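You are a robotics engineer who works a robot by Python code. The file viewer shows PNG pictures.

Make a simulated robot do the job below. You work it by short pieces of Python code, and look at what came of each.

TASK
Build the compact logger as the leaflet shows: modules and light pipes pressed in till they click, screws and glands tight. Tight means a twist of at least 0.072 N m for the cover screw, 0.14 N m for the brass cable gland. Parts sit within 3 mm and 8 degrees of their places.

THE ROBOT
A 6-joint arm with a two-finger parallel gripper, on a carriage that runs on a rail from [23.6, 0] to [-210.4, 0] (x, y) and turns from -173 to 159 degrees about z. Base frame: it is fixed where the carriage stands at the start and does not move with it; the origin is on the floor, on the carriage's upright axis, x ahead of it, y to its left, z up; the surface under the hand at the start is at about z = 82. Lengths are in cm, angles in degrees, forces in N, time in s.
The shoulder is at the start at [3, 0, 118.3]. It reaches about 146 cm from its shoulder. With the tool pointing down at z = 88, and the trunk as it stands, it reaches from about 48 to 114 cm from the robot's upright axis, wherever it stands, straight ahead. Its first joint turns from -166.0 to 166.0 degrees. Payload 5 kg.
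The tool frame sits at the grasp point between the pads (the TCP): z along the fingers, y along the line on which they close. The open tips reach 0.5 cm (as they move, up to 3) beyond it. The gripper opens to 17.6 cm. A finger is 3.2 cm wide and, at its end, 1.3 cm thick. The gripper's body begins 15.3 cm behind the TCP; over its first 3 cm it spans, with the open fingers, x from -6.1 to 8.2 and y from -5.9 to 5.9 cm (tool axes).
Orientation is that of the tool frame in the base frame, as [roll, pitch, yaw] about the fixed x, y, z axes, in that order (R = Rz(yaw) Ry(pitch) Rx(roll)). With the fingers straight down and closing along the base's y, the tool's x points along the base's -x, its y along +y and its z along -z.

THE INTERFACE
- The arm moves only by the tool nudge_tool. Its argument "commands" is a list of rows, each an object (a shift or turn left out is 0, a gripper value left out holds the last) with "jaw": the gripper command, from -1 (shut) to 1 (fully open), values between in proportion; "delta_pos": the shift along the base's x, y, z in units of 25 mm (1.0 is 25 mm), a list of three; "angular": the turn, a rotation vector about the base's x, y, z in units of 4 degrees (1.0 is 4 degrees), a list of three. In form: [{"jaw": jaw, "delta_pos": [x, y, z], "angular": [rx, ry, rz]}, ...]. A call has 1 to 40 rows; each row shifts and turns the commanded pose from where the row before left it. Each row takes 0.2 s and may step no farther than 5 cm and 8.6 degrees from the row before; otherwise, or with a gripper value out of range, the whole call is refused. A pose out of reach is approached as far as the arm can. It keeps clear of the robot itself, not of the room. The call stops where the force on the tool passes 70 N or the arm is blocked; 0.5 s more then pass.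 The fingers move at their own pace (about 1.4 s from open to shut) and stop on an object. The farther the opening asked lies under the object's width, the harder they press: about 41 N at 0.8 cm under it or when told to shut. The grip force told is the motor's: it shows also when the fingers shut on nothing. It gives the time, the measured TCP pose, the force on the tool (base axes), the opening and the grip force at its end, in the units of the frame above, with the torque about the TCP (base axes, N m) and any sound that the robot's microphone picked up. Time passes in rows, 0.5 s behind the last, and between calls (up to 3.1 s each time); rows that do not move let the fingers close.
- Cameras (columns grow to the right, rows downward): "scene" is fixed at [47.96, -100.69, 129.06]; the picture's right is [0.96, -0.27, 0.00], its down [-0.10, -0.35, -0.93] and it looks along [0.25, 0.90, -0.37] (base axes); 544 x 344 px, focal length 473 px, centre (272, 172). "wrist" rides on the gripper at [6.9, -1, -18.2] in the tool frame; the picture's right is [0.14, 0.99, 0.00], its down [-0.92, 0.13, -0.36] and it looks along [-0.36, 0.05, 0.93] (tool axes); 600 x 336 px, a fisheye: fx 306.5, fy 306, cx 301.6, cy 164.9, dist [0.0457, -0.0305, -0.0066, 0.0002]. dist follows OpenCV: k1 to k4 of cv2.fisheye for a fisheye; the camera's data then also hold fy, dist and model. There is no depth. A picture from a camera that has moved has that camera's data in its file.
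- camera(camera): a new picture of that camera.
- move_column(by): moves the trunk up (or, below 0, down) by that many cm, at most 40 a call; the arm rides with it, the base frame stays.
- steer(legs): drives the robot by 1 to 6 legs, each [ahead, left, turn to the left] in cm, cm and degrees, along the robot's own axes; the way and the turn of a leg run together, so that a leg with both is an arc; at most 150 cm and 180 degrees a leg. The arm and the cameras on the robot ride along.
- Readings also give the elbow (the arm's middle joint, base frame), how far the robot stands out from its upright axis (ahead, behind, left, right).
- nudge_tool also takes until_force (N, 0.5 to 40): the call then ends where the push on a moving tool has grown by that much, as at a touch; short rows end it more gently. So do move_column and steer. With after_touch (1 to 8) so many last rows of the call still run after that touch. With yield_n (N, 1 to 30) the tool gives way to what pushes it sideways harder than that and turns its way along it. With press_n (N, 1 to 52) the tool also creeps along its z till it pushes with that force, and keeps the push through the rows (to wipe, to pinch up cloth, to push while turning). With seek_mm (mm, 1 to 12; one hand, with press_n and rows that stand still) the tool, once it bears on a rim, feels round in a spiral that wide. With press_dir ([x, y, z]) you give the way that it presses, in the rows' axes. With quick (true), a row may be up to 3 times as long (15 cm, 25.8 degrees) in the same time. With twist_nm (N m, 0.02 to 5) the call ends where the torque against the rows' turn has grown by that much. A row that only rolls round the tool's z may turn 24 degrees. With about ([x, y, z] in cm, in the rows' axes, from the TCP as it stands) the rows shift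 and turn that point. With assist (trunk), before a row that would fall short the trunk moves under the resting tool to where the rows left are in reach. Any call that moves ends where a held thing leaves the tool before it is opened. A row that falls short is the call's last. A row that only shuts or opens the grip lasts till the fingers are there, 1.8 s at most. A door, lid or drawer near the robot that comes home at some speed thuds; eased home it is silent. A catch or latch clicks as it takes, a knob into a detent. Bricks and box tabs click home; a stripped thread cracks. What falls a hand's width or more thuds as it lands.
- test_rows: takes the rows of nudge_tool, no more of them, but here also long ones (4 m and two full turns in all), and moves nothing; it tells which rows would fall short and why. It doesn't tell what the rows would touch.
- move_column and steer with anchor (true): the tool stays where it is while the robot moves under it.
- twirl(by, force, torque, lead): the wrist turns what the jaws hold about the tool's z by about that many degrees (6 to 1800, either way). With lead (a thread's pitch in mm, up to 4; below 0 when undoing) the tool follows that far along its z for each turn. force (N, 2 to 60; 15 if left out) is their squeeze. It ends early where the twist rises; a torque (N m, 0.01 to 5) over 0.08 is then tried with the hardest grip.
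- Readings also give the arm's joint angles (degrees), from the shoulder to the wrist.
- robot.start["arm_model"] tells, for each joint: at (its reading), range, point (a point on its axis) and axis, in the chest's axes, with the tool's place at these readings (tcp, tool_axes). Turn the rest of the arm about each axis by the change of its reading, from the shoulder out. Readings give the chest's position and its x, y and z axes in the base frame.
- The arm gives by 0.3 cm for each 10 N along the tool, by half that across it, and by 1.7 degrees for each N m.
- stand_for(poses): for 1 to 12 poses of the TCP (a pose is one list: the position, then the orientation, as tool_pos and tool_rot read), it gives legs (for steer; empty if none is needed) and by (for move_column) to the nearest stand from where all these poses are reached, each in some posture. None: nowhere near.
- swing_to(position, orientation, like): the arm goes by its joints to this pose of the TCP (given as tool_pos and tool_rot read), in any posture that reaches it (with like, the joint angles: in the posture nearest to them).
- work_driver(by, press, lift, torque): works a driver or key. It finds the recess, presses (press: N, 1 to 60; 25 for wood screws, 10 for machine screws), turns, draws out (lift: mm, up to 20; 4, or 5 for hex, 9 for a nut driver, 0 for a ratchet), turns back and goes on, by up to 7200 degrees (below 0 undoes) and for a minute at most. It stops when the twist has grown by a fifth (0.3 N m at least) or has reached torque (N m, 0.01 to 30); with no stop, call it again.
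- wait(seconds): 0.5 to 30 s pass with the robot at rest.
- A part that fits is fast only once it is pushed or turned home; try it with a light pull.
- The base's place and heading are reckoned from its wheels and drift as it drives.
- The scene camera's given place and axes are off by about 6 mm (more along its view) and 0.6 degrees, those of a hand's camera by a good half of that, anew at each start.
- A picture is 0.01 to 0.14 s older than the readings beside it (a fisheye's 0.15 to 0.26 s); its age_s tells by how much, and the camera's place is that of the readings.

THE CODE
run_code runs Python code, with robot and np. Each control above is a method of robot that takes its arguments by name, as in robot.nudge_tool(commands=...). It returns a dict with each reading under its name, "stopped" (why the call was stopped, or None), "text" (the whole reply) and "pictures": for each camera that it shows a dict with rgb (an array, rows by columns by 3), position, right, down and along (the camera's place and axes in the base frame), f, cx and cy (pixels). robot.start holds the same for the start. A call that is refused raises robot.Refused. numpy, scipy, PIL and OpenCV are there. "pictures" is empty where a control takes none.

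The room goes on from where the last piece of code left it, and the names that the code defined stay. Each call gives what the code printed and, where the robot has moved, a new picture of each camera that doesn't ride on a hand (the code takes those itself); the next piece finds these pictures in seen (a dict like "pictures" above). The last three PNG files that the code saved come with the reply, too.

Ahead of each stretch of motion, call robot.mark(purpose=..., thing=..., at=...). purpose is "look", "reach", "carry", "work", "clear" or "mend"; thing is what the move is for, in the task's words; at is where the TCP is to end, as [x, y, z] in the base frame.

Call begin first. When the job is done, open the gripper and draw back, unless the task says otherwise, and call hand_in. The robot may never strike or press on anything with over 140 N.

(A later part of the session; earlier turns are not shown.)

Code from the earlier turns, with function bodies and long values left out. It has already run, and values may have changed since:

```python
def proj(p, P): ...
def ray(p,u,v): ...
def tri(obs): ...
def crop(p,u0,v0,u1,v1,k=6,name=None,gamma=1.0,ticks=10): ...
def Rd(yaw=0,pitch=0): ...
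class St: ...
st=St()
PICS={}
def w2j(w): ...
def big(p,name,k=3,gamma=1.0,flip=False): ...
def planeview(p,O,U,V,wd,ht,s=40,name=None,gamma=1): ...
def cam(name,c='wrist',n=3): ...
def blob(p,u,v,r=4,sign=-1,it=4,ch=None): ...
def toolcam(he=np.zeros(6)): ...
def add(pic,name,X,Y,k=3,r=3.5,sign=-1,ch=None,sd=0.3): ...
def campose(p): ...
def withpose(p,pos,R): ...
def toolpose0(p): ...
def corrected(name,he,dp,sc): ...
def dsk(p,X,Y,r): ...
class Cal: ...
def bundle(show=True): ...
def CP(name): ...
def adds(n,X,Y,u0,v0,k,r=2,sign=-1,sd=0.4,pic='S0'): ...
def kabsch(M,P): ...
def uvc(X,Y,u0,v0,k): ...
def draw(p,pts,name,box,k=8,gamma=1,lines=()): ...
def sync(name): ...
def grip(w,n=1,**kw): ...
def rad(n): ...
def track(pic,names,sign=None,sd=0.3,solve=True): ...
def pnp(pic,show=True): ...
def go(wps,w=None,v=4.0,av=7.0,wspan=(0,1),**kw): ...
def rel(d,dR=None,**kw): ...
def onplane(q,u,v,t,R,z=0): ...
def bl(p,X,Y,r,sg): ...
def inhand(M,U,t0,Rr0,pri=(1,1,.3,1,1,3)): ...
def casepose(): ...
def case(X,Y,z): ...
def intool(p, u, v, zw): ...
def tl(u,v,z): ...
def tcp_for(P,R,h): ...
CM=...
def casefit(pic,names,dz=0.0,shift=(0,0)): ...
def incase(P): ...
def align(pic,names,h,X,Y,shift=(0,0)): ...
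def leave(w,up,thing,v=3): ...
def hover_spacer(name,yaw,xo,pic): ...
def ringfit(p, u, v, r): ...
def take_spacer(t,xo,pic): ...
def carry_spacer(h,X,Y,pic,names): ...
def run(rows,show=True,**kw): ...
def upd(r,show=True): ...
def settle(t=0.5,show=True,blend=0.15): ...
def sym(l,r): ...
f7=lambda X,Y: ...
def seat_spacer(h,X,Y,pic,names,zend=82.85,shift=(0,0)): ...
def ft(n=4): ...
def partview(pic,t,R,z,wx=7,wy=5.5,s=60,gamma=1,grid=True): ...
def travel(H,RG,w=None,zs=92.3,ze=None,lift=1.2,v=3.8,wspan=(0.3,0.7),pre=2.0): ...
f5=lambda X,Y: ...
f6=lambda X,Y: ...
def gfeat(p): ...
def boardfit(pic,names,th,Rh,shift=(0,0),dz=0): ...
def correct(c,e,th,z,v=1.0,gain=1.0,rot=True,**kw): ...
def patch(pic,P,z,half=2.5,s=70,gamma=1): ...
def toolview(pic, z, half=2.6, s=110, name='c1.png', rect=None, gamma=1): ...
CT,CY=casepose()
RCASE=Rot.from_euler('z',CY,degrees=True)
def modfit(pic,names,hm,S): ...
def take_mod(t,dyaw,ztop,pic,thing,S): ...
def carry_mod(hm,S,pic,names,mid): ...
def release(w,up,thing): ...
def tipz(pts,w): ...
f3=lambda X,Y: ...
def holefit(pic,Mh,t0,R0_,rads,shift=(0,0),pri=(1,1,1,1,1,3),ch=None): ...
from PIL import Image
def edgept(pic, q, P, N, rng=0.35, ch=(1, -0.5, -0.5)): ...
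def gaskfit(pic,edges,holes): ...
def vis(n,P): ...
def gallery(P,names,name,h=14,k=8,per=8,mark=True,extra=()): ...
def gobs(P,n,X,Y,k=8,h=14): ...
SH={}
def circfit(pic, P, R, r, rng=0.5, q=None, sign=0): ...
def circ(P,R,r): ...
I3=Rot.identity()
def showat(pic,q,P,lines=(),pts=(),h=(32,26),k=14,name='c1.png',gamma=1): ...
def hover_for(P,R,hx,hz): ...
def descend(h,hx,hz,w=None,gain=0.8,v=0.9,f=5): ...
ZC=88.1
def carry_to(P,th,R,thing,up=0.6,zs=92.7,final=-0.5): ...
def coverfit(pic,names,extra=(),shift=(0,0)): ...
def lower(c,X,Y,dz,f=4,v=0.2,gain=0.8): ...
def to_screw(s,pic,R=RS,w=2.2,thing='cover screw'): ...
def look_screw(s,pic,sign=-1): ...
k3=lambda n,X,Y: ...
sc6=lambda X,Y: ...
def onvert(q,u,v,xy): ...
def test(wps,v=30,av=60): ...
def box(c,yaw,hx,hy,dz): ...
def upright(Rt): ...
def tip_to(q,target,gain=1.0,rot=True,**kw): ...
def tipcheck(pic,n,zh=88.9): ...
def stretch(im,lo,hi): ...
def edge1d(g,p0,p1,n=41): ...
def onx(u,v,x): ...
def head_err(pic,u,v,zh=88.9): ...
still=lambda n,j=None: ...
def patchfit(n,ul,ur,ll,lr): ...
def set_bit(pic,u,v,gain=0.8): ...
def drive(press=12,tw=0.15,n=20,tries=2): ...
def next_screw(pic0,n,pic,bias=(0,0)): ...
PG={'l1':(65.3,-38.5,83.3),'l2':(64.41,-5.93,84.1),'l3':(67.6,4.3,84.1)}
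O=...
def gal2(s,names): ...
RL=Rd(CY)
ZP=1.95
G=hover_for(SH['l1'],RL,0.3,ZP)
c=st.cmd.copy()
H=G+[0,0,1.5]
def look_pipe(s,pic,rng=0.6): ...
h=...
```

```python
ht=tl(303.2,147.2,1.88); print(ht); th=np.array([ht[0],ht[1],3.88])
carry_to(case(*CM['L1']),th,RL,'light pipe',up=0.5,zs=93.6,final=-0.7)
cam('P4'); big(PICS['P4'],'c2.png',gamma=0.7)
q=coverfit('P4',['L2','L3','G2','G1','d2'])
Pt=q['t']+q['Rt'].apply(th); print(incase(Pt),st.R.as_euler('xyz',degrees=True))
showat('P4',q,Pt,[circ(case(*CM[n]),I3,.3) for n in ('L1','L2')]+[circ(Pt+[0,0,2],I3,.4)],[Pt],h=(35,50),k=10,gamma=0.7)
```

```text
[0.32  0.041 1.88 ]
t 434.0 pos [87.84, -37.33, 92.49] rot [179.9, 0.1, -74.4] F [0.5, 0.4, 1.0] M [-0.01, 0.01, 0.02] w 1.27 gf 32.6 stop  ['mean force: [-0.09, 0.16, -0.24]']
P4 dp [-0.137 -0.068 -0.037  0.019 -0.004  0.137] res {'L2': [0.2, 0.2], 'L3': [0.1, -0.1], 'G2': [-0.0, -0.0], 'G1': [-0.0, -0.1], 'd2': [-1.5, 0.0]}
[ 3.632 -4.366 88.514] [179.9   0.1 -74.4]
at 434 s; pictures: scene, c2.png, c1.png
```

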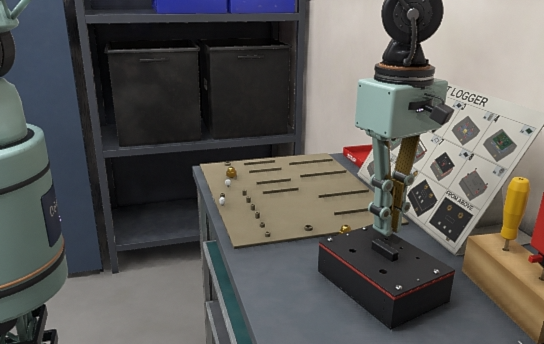

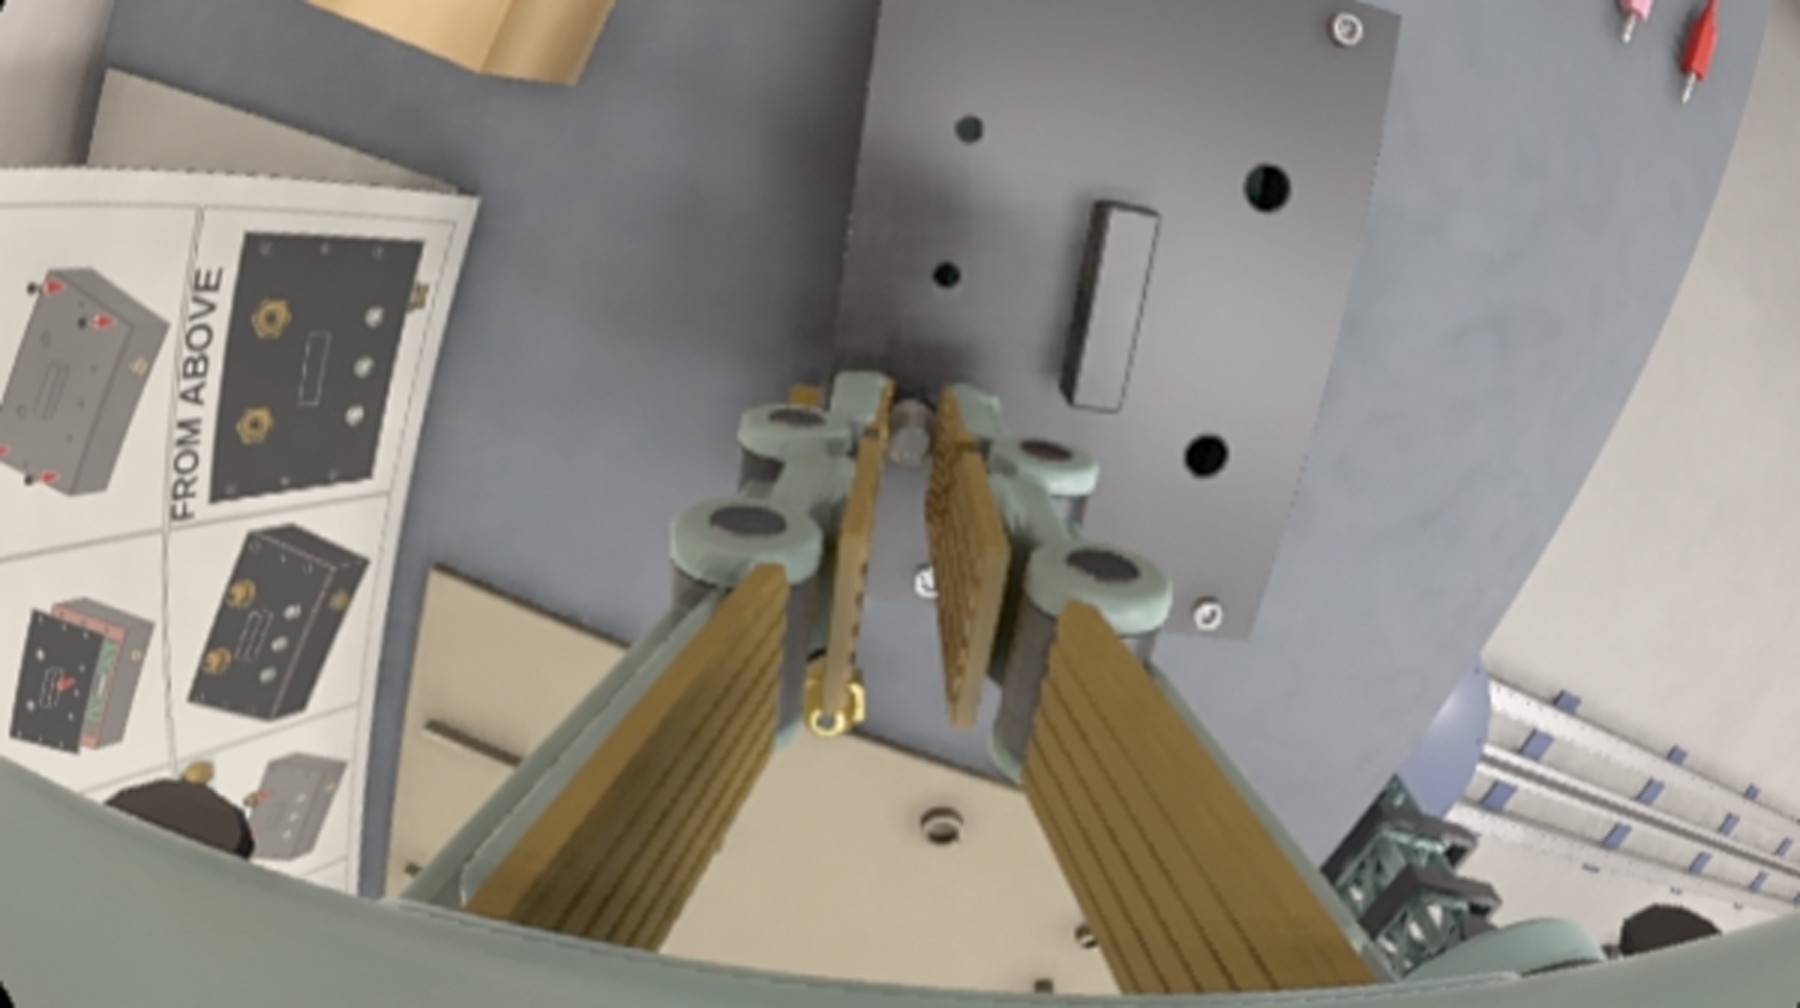

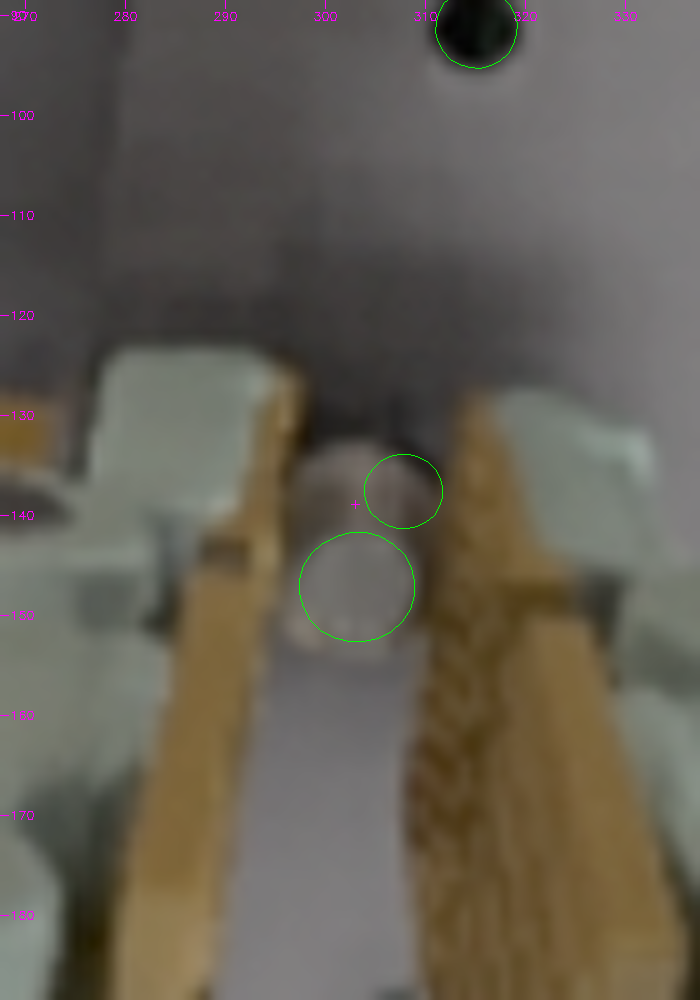

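```python
def shift(c,X,Y,z,gain=0.85):
    d=RCASE.apply([(X-c[0])*gain,(Y-c[1])*gain,0]); go([(st.cmd+d+[0,0,z-c[2]],st.cR)],v=0.3,until_force=4,show=False); settle()
def pcheck(pic,n,names):
    cam(pic); q=coverfit(pic,names); Pt=q['t']+q['Rt'].apply(th); c=incase(Pt); print('tip',c,'err',c[:2]-CM[n][:2])
    showat(pic,q,Pt,[circ(case(*CM[n]),I3,.3),circ(Pt+[0,0,2],I3,.4)],[Pt],h=(25,22),k=20,gamma=0.7); return c
shift(incase(Pt),3.6,-4.0,88.35)
c=pcheck('P5','L1',['L2','L3','G2','G1'])
```

```text
t 435.2 pos [87.42, -37.38, 92.34] rot [179.9, 0.2, -74.4] F [0.5, 0.1, 0.7] M [-0.01, -0.02, 0.02] w 1.27 gf 33.4 stop  ['mean force: [-0.25, 0.5, -0.62]']
P5 dp [-0.057 -0.041 -0.034  0.008 -0.014  0.168] res {'L2': [0.2, 0.2], 'L3': [-0.0, -0.0], 'G2': [-0.1, -0.0], 'G1': [0.0, -0.2]}
tip [ 3.677 -4.017 88.374] err [ 0.077 -0.017]
at 435 s; pictures: scene, c1.png
```

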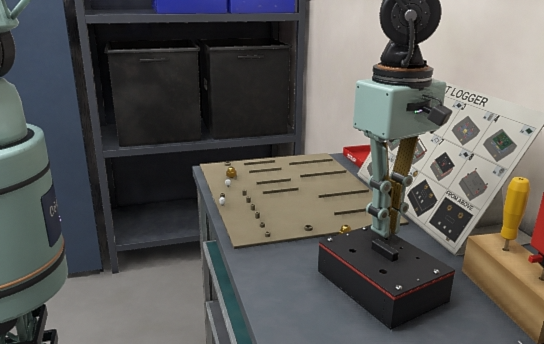

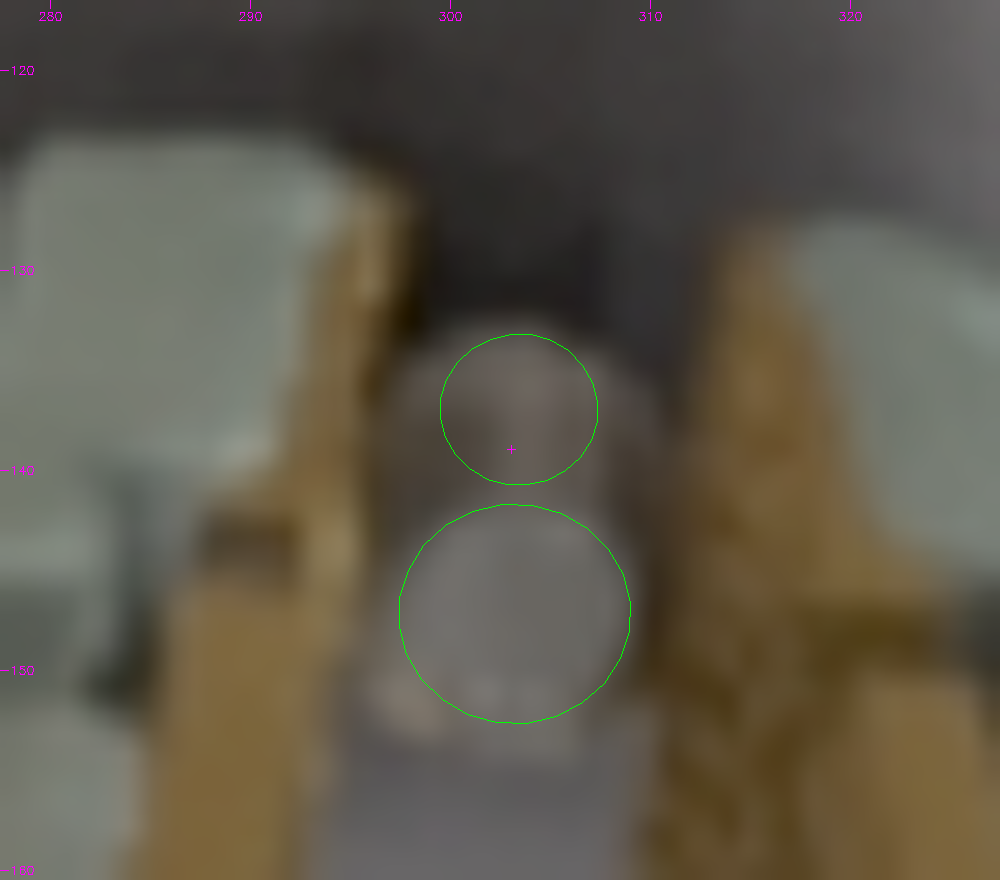

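```python
robot.mark(purpose='work',thing='light pipe',at=[float(st.pos[0]),float(st.pos[1]),91.4])
lower(c,3.6,-4.0,1.25,f=8,v=0.15,gain=0.8)
c=pcheck('P6','L1',['L2','L3','G2','G1'])
```

```text
t 437.6 pos [87.32, -37.43, 91.27] rot [-180.0, 0.0, -74.4] F [1.4, -0.8, 4.5] M [-0.01, 0.03, 0.0] w 1.27 gf 32.7 stop  ['heard: snap']
t 438.1 pos [87.32, -37.43, 91.27] rot [-180.0, 0.0, -74.4] F [2.3, 0.0, 4.6] M [-0.02, -0.02, 0.01] w 1.27 gf 33.5 stop  ['mean force: [2.31, -0.32, 4.76]']
P6 dp [-0.052 -0.034 -0.004  0.004 -0.007  0.183] res {'L2': [0.5, 0.4], 'L3': [-0.2, -0.2], 'G2': [-0.1, -0.1], 'G1': [-0.0, -0.0]}
tip [ 3.604 -3.987 87.361] err [0.004 0.013]
at 438 s; pictures: scene, c1.png
```

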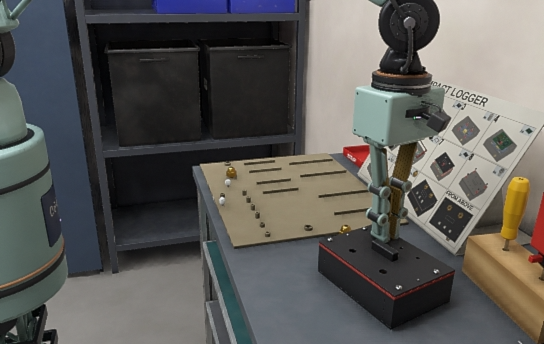

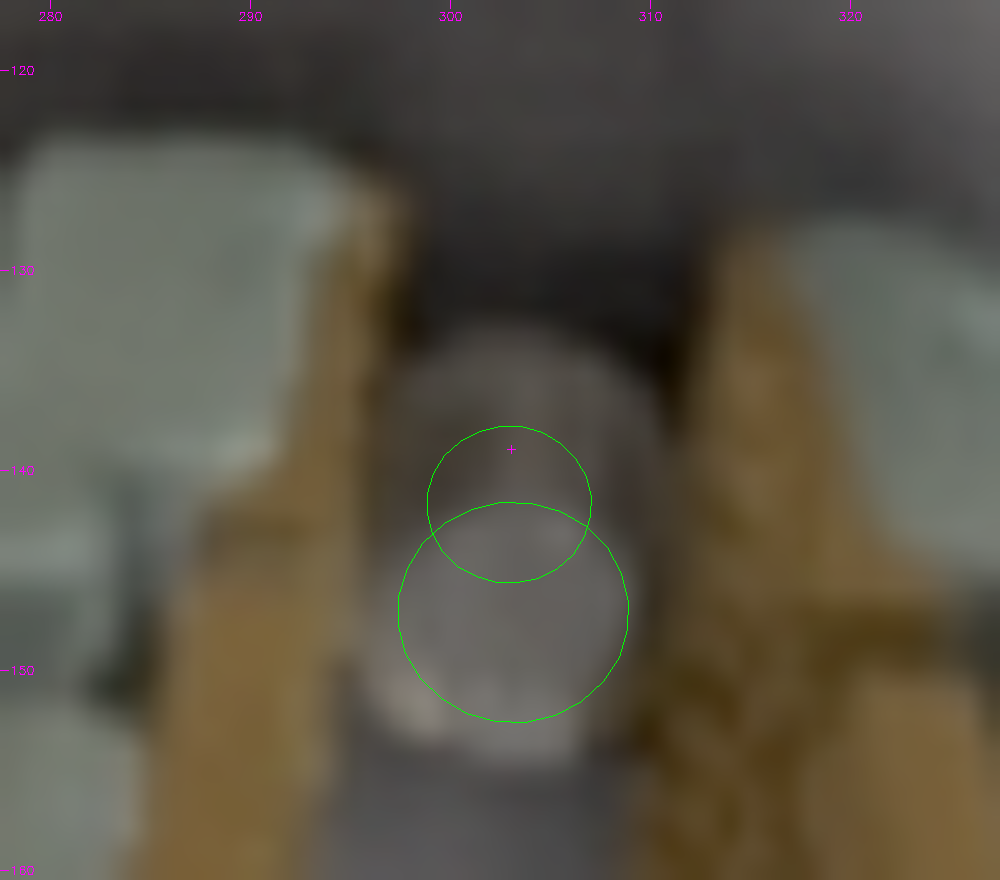

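```python
def to_pipe(s,pic,hx,R=RL,w=2.8):
    G=hover_for(SH[s],R,hx,ZP); robot.mark(purpose='reach',thing='light pipe',at=G.tolist())
    c=st.cmd.copy(); H=G+[0,0,1.5]; a=np.r_[c[:2],93.2]; u=H-a; u[2]=0; L=np.linalg.norm(u); u/=L
    go([(a,st.cR),(np.r_[(a+u*2.5)[:2],94.3],st.cR),(np.r_[(H-u*2.5)[:2],93.0],R),(np.r_[H[:2],90.8],R),(H,R)],w=w,v=3.6,wspan=(0.3,0.6),show=False); settle()
    cam(pic); q=CP(pic); P=SH[s]; showat(pic,q,P,[circ(P,I3,.4),circ(P-[0,0,.3],I3,.65),circ(P-[0,0,1.27],I3,.65)],[P],h=(30,24),k=17,gamma=0.7); print('in tool',q['Rt'].inv().apply(P-q['t']),proj(q,P))
leave(2.1,3,'light pipe'); to_pipe('l2','P7',0.2)
```

```text
t 443.1 pos [64.29, -5.59, 88.1] rot [180.0, 0.3, -74.5] F [0.3, -0.7, -0.3] M [0.03, 0.01, -0.03] w 2.73 gf 0.0 stop  ['mean force: [0.04, -0.09, 0.06]']
in tool [0.436 0.152 3.528] [304.814 139.025]
at 443 s; pictures: scene, c1.png
```

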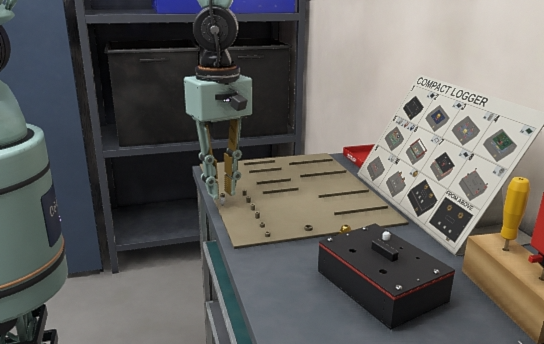

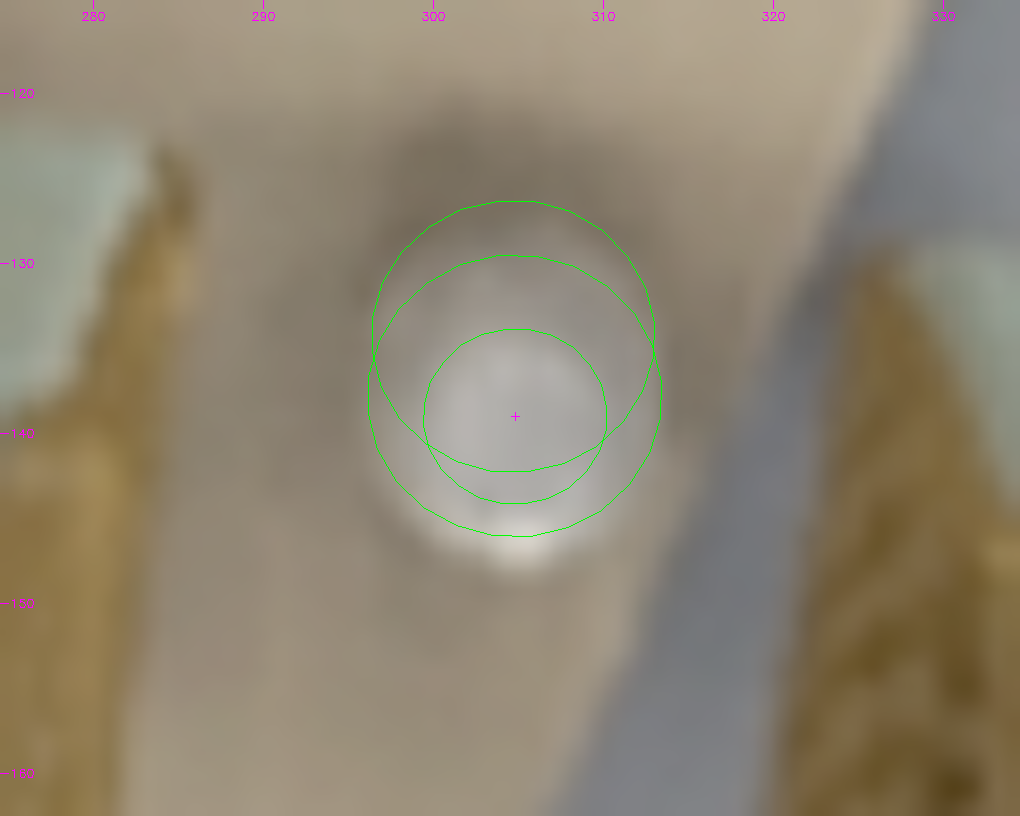

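```python
h=tl(305.0,140.6,3.53); print(h)
descend(h,0.25,2.02,w=2.3)
def pshow(pic,hh):
    cam(pic); q=CP(pic); P=q['t']+q['Rt'].apply(hh); showat(pic,q,P,[circ(P,I3,.4),circ(P-[0,0,.3],I3,.65),circ(P-[0,0,1.27],I3,.65)],[P],h=(30,24),k=17,gamma=0.7); print(proj(q,P))
pshow('P8',[0.25,0,st.pos[2]-84.57])
```

```text
[0.316 0.183 3.53 ]
t 444.8 pos [64.11, -5.66, 86.61] rot [179.8, 0.0, -74.4] F [0.0, 0.6, 0.2] M [-0.02, 0.0, -0.03] w 2.34 gf 0.1 stop  ['mean force: [0.2, -0.06, 0.06]']
[302.465 147.356]
at 445 s; pictures: scene, c1.png
```

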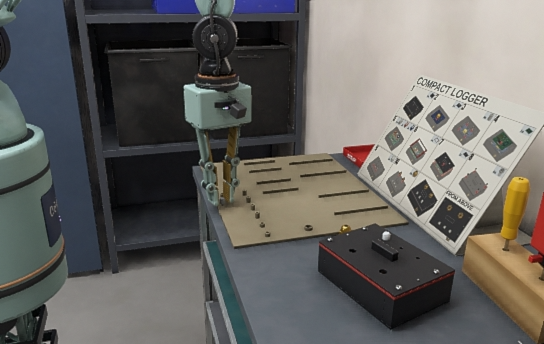

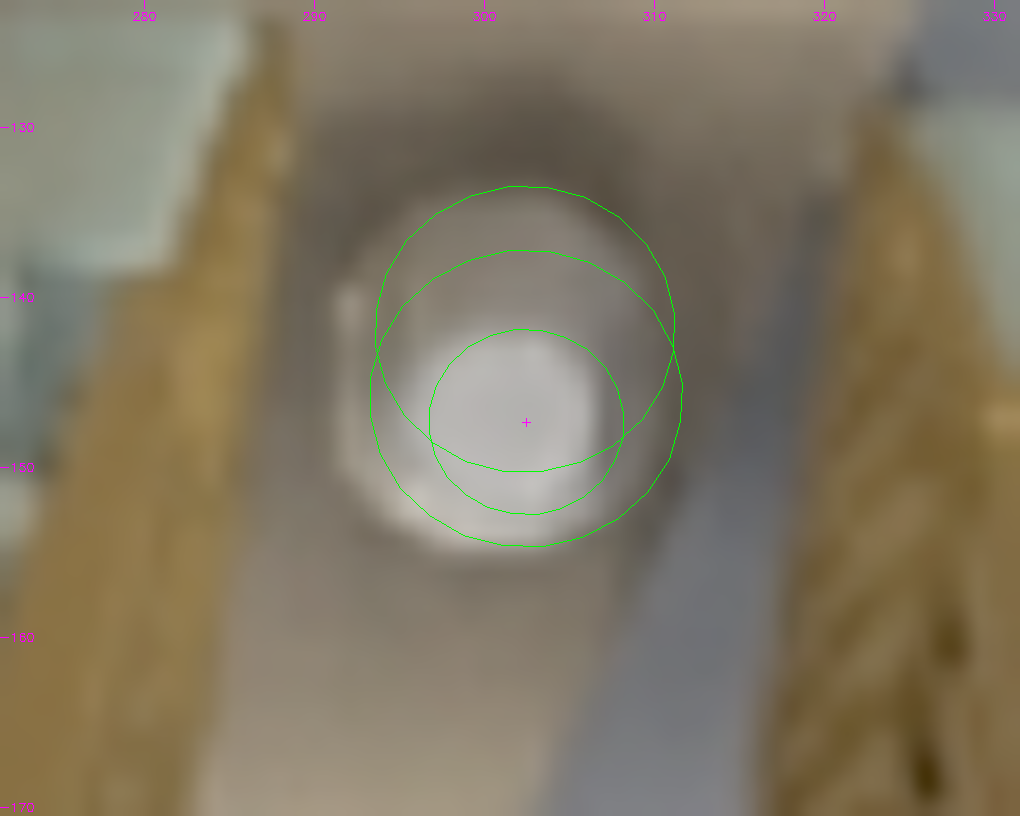

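```python
grip(0.5); settle(); pshow('P9',[0.27,0.03,st.pos[2]-84.57])
import shutil; shutil.copy('c1.png','c2.png')
th=np.array([0.27,0.03,st.pos[2]-84.57+2.0])
if 1.15<st.last['grip_width']<1.4:
    carry_to(case(0,-3.83,ZC),th,RL,'light pipe',up=0.45,zs=93.8,final=-0.7)
    c=pcheck('P10','L2',['L3','G2','G1','d2'])
```

```text
t 445.6 pos [64.11, -5.66, 86.6] rot [179.8, 0.0, -74.4] F [0.2, 0.3, 0.0] M [-0.01, -0.02, 0.01] w 1.28 gf 33.2 stop  ['mean force: [-0.08, 0.18, -0.06]']
t 446.2 pos [64.11, -5.66, 86.6] rot [179.8, 0.0, -74.4] F [0.6, -0.6, -0.6] M [0.0, -0.02, -0.01] w 1.28 gf 32.6 stop  ['mean force: [-0.15, -0.51, 0.37]']
[302.932 147.186]
t 451.1 pos [88.34, -40.95, 92.32] rot [180.0, 0.3, -74.2] F [-0.4, 1.3, 0.1] M [0.01, 0.03, -0.01] w 1.25 gf 32.6 stop  ['mean force: [-0.37, 0.16, -0.41]']
P10 dp [ 0.108  0.02   0.036  0.007  0.009 -0.077] res {'L3': [0.3, 0.1], 'G2': [0.2, -0.4], 'G1': [-2.0, 1.6], 'd2': [-0.3, -0.8]}
tip [ 0.083 -4.156 88.335] err [ 0.083 -0.156]
at 451 s; pictures: scene, c2.png, c1.png
```

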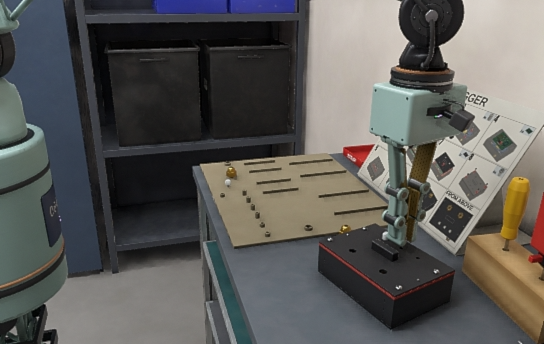

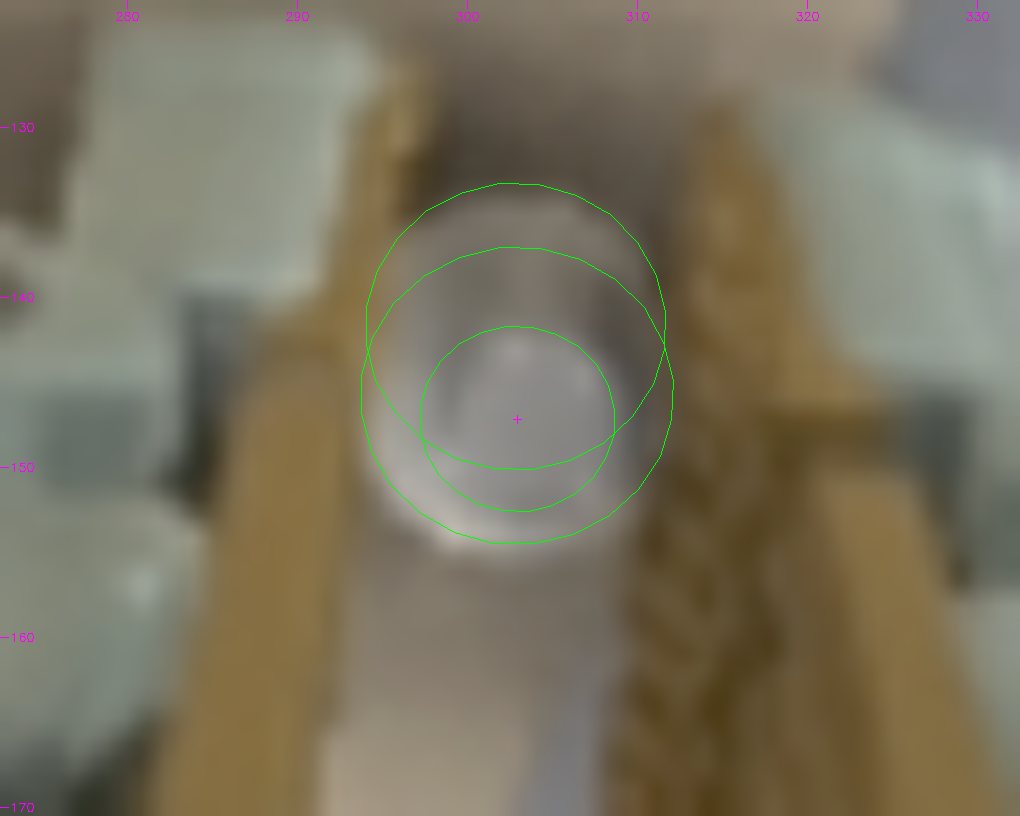

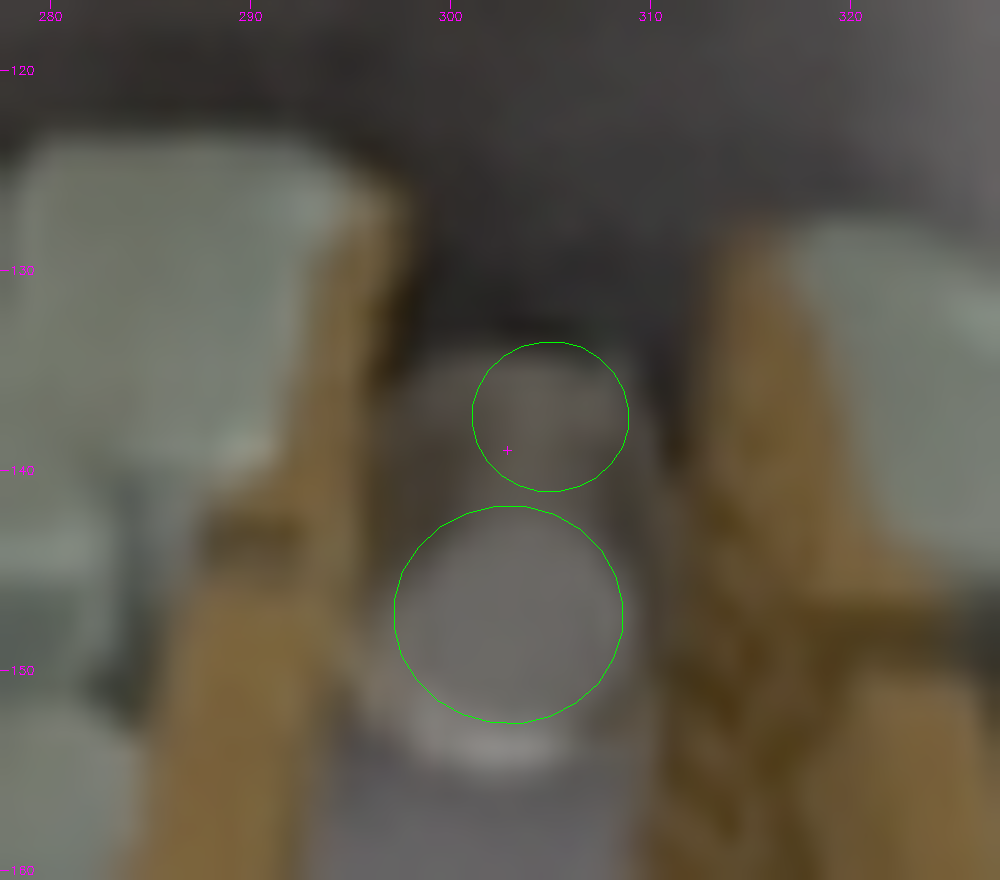

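```python
th[0]=0.23
q=coverfit('P10',['L3','G2','d2']); c=incase(q['t']+q['Rt'].apply(th)); print(c)
shift(c,0,-4.0,88.28,gain=0.8)
c=pcheck('P11','L2',['L3','G2','d2'])
```

```text
P10 dp [ 0.075  0.011  0.002  0.004 -0.004  0.118] res {'L3': [0.1, 0.2], 'G2': [0.0, -0.0], 'd2': [-0.3, -0.6]}
[ 0.123 -4.123 88.301]
t 452.2 pos [88.29, -41.07, 92.43] rot [180.0, 0.1, -74.3] F [0.9, 0.6, -0.4] M [-0.01, 0.01, 0.01] w 1.25 gf 32.8 stop  ['mean force: [-0.21, 0.17, -0.21]']
P11 dp [-0.026  0.017 -0.008  0.007 -0.002  0.089] res {'L3': [0.2, 0.2], 'G2': [-0.0, -0.0], 'd2': [-0.3, -0.6]}
tip [ 0.087 -3.974 88.326] err [0.087 0.026]
at 452 s; pictures: scene, c1.png
```

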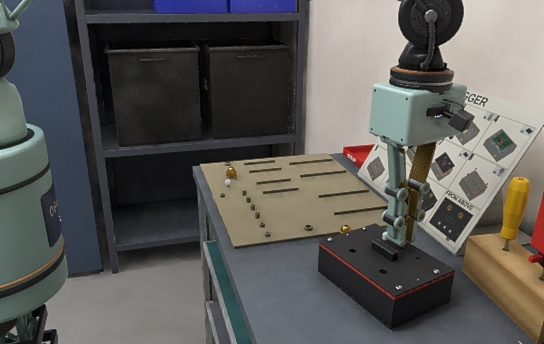

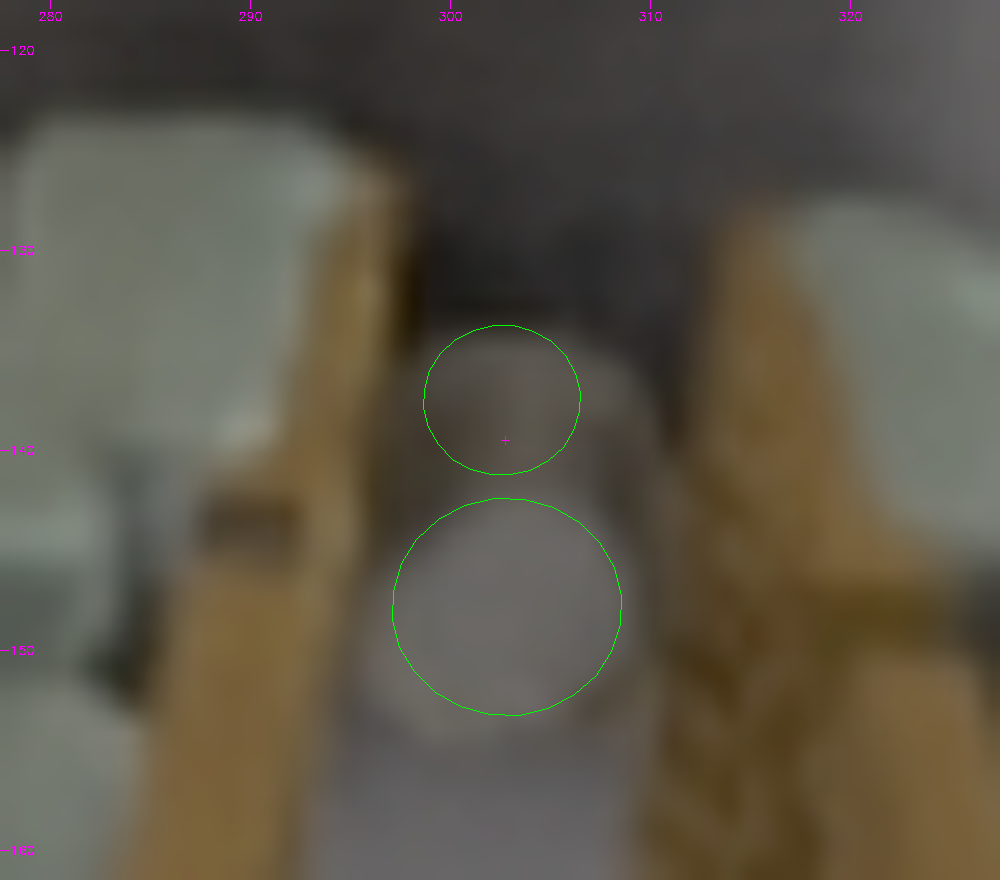

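```python
robot.mark(purpose='work',thing='light pipe',at=[float(st.pos[0]),float(st.pos[1]),91.4])
lower(c,0,-4.0,1.22,f=8,v=0.15,gain=0.8)
c=pcheck('P12','L2',['L3','G2','d2'])
```

```text
t 454.5 pos [88.24, -41.0, 91.39] rot [179.9, 0.4, -74.4] F [1.1, 2.8, 4.9] M [-0.01, 0.01, 0.04] w 1.25 gf 33.2 stop  ['heard: snap']
t 455.0 pos [88.24, -40.99, 91.39] rot [180.0, 0.3, -74.3] F [0.7, 2.4, 5.3] M [0.04, 0.0, 0.05] w 1.25 gf 33.6 stop  ['mean force: [1.08, 3.61, 5.17]']
P12 dp [ 0.037 -0.1   -0.028  0.01  -0.011  0.149] res {'L3': [0.2, 0.2], 'G2': [-0.1, -0.1], 'd2': [-0.4, -0.5]}
tip [ 0.013 -4.004 87.27 ] err [ 0.013 -0.004]
at 455 s; pictures: scene, c1.png
```

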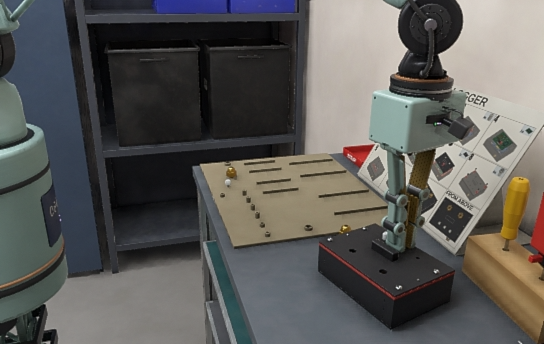

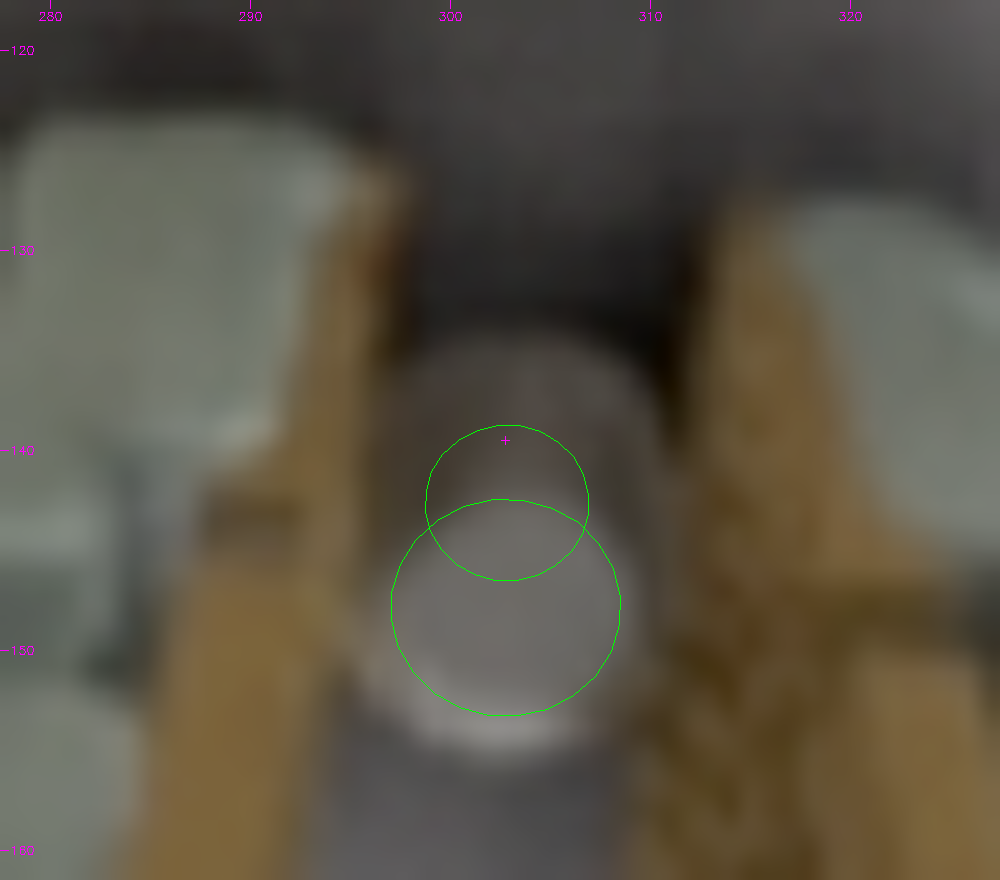

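```python
leave(2.0,3,'light pipe'); to_pipe('l3','P13',0.05)
```

```text
t 460.8 pos [67.89, 4.16, 87.8] rot [179.8, 0.2, -74.4] F [-0.4, -0.4, -0.6] M [-0.01, 0.0, 0.02] w 2.76 gf 0.0 stop  ['mean force: [0.18, -0.19, -0.11]']
in tool [-0.008  0.346  3.2  ] [306.627 146.373]
at 461 s; pictures: scene, c1.png
```

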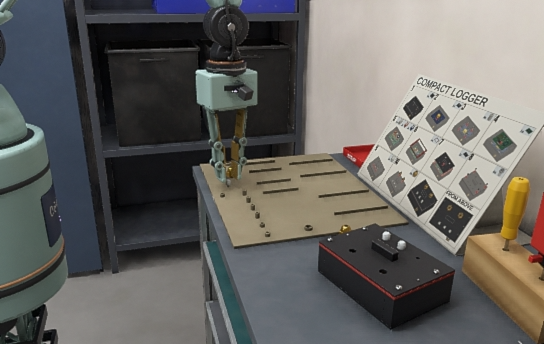

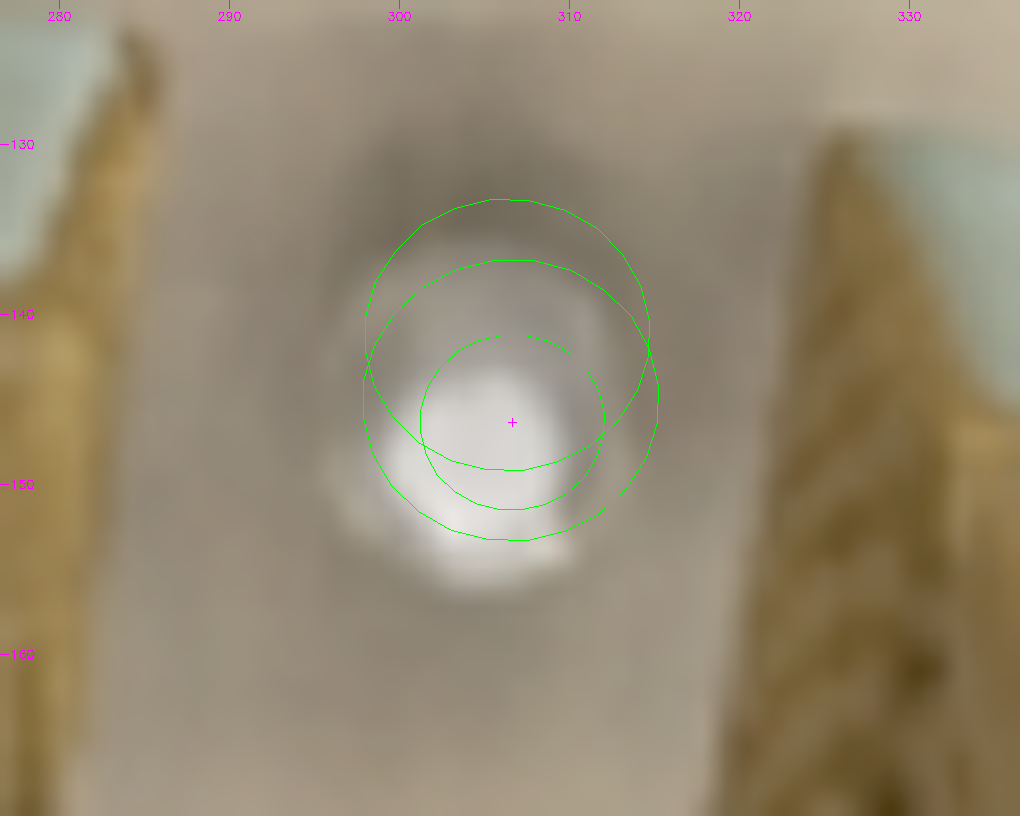

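```python
h=tl(304.6,148.7,3.2); print(h)
descend(h,0.05,2.0,w=2.3,gain=0.7)
pshow('P14',[0.05,0,st.pos[2]-84.6])
```

```text
[-0.207  0.224  3.2  ]
t 462.9 pos [67.54, 4.34, 86.58] rot [179.8, 0.2, -74.4] F [-0.3, 0.7, 0.8] M [-0.01, -0.01, 0.01] w 2.35 gf 0.1 stop  ['mean force: [0.28, 0.25, 0.22]']
[302.069 150.327]
at 463 s; pictures: scene, c1.png
```

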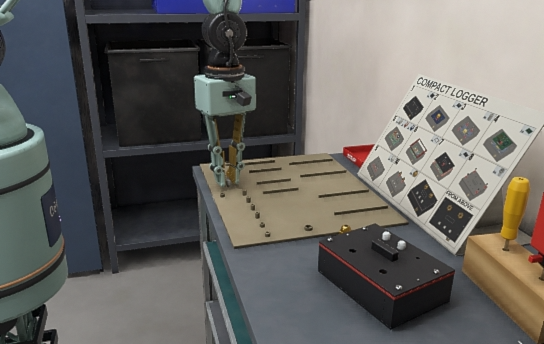

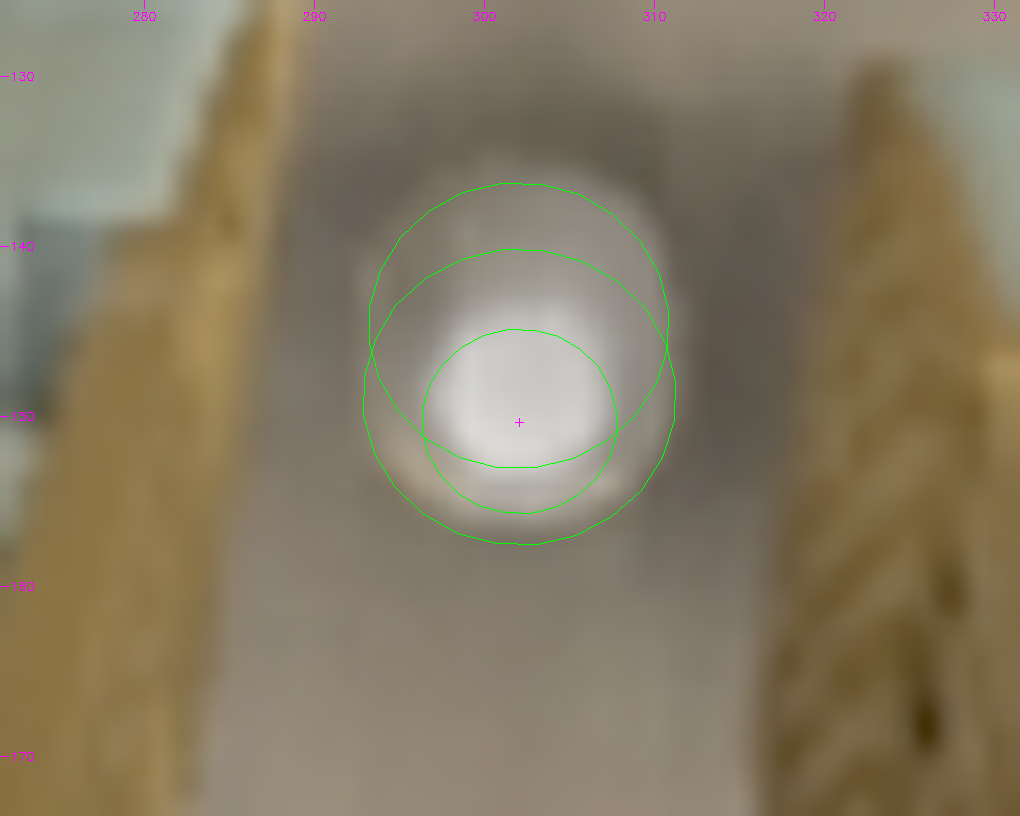

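```python
grip(0.5); settle(); pshow('P15',[0.13,0.03,st.pos[2]-84.6]); shutil.copy('c1.png','c2.png')
th=np.array([0.13,0.03,st.pos[2]-84.6+2.0])
if 1.15<st.last['grip_width']<1.4:
    carry_to(case(-2.8,-3.75,ZC),th,RL,'light pipe',up=0.8,zs=93.8,final=-0.7)
    c=pcheck('P16','L3',['L3','d2']); big(PICS['P16'],'c3.png',gamma=.7)
```

```text
t 463.6 pos [67.54, 4.34, 86.58] rot [179.8, 0.2, -74.4] F [-0.1, -0.2, -0.2] M [-0.02, 0.01, -0.01] w 1.29 gf 32.9 stop  ['mean force: [-0.04, -0.34, 0.19]']
t 464.2 pos [67.54, 4.34, 86.58] rot [179.8, 0.2, -74.4] F [0.0, -0.3, -0.2] M [0.02, -0.03, 0.0] w 1.29 gf 33.0 stop  ['mean force: [0.61, 0.07, 0.09]']
[302.655 149.304]
t 469.7 pos [89.12, -43.69, 92.77] rot [179.8, 0.2, -74.4] F [-0.6, 0.3, 0.0] M [0.0, -0.01, 0.01] w 1.29 gf 32.7 stop  ['mean force: [-0.06, -0.09, 0.11]']
P16 dp [-0.005 -0.011 -0.003  0.004 -0.002  0.064] res {'L3': [0.1, 0.1], 'd2': [-0.3, -0.3]}
tip [-2.631 -4.076 88.737] err [ 0.969 -0.076]
at 470 s; pictures: scene, c2.png, c1.png, c3.png
```

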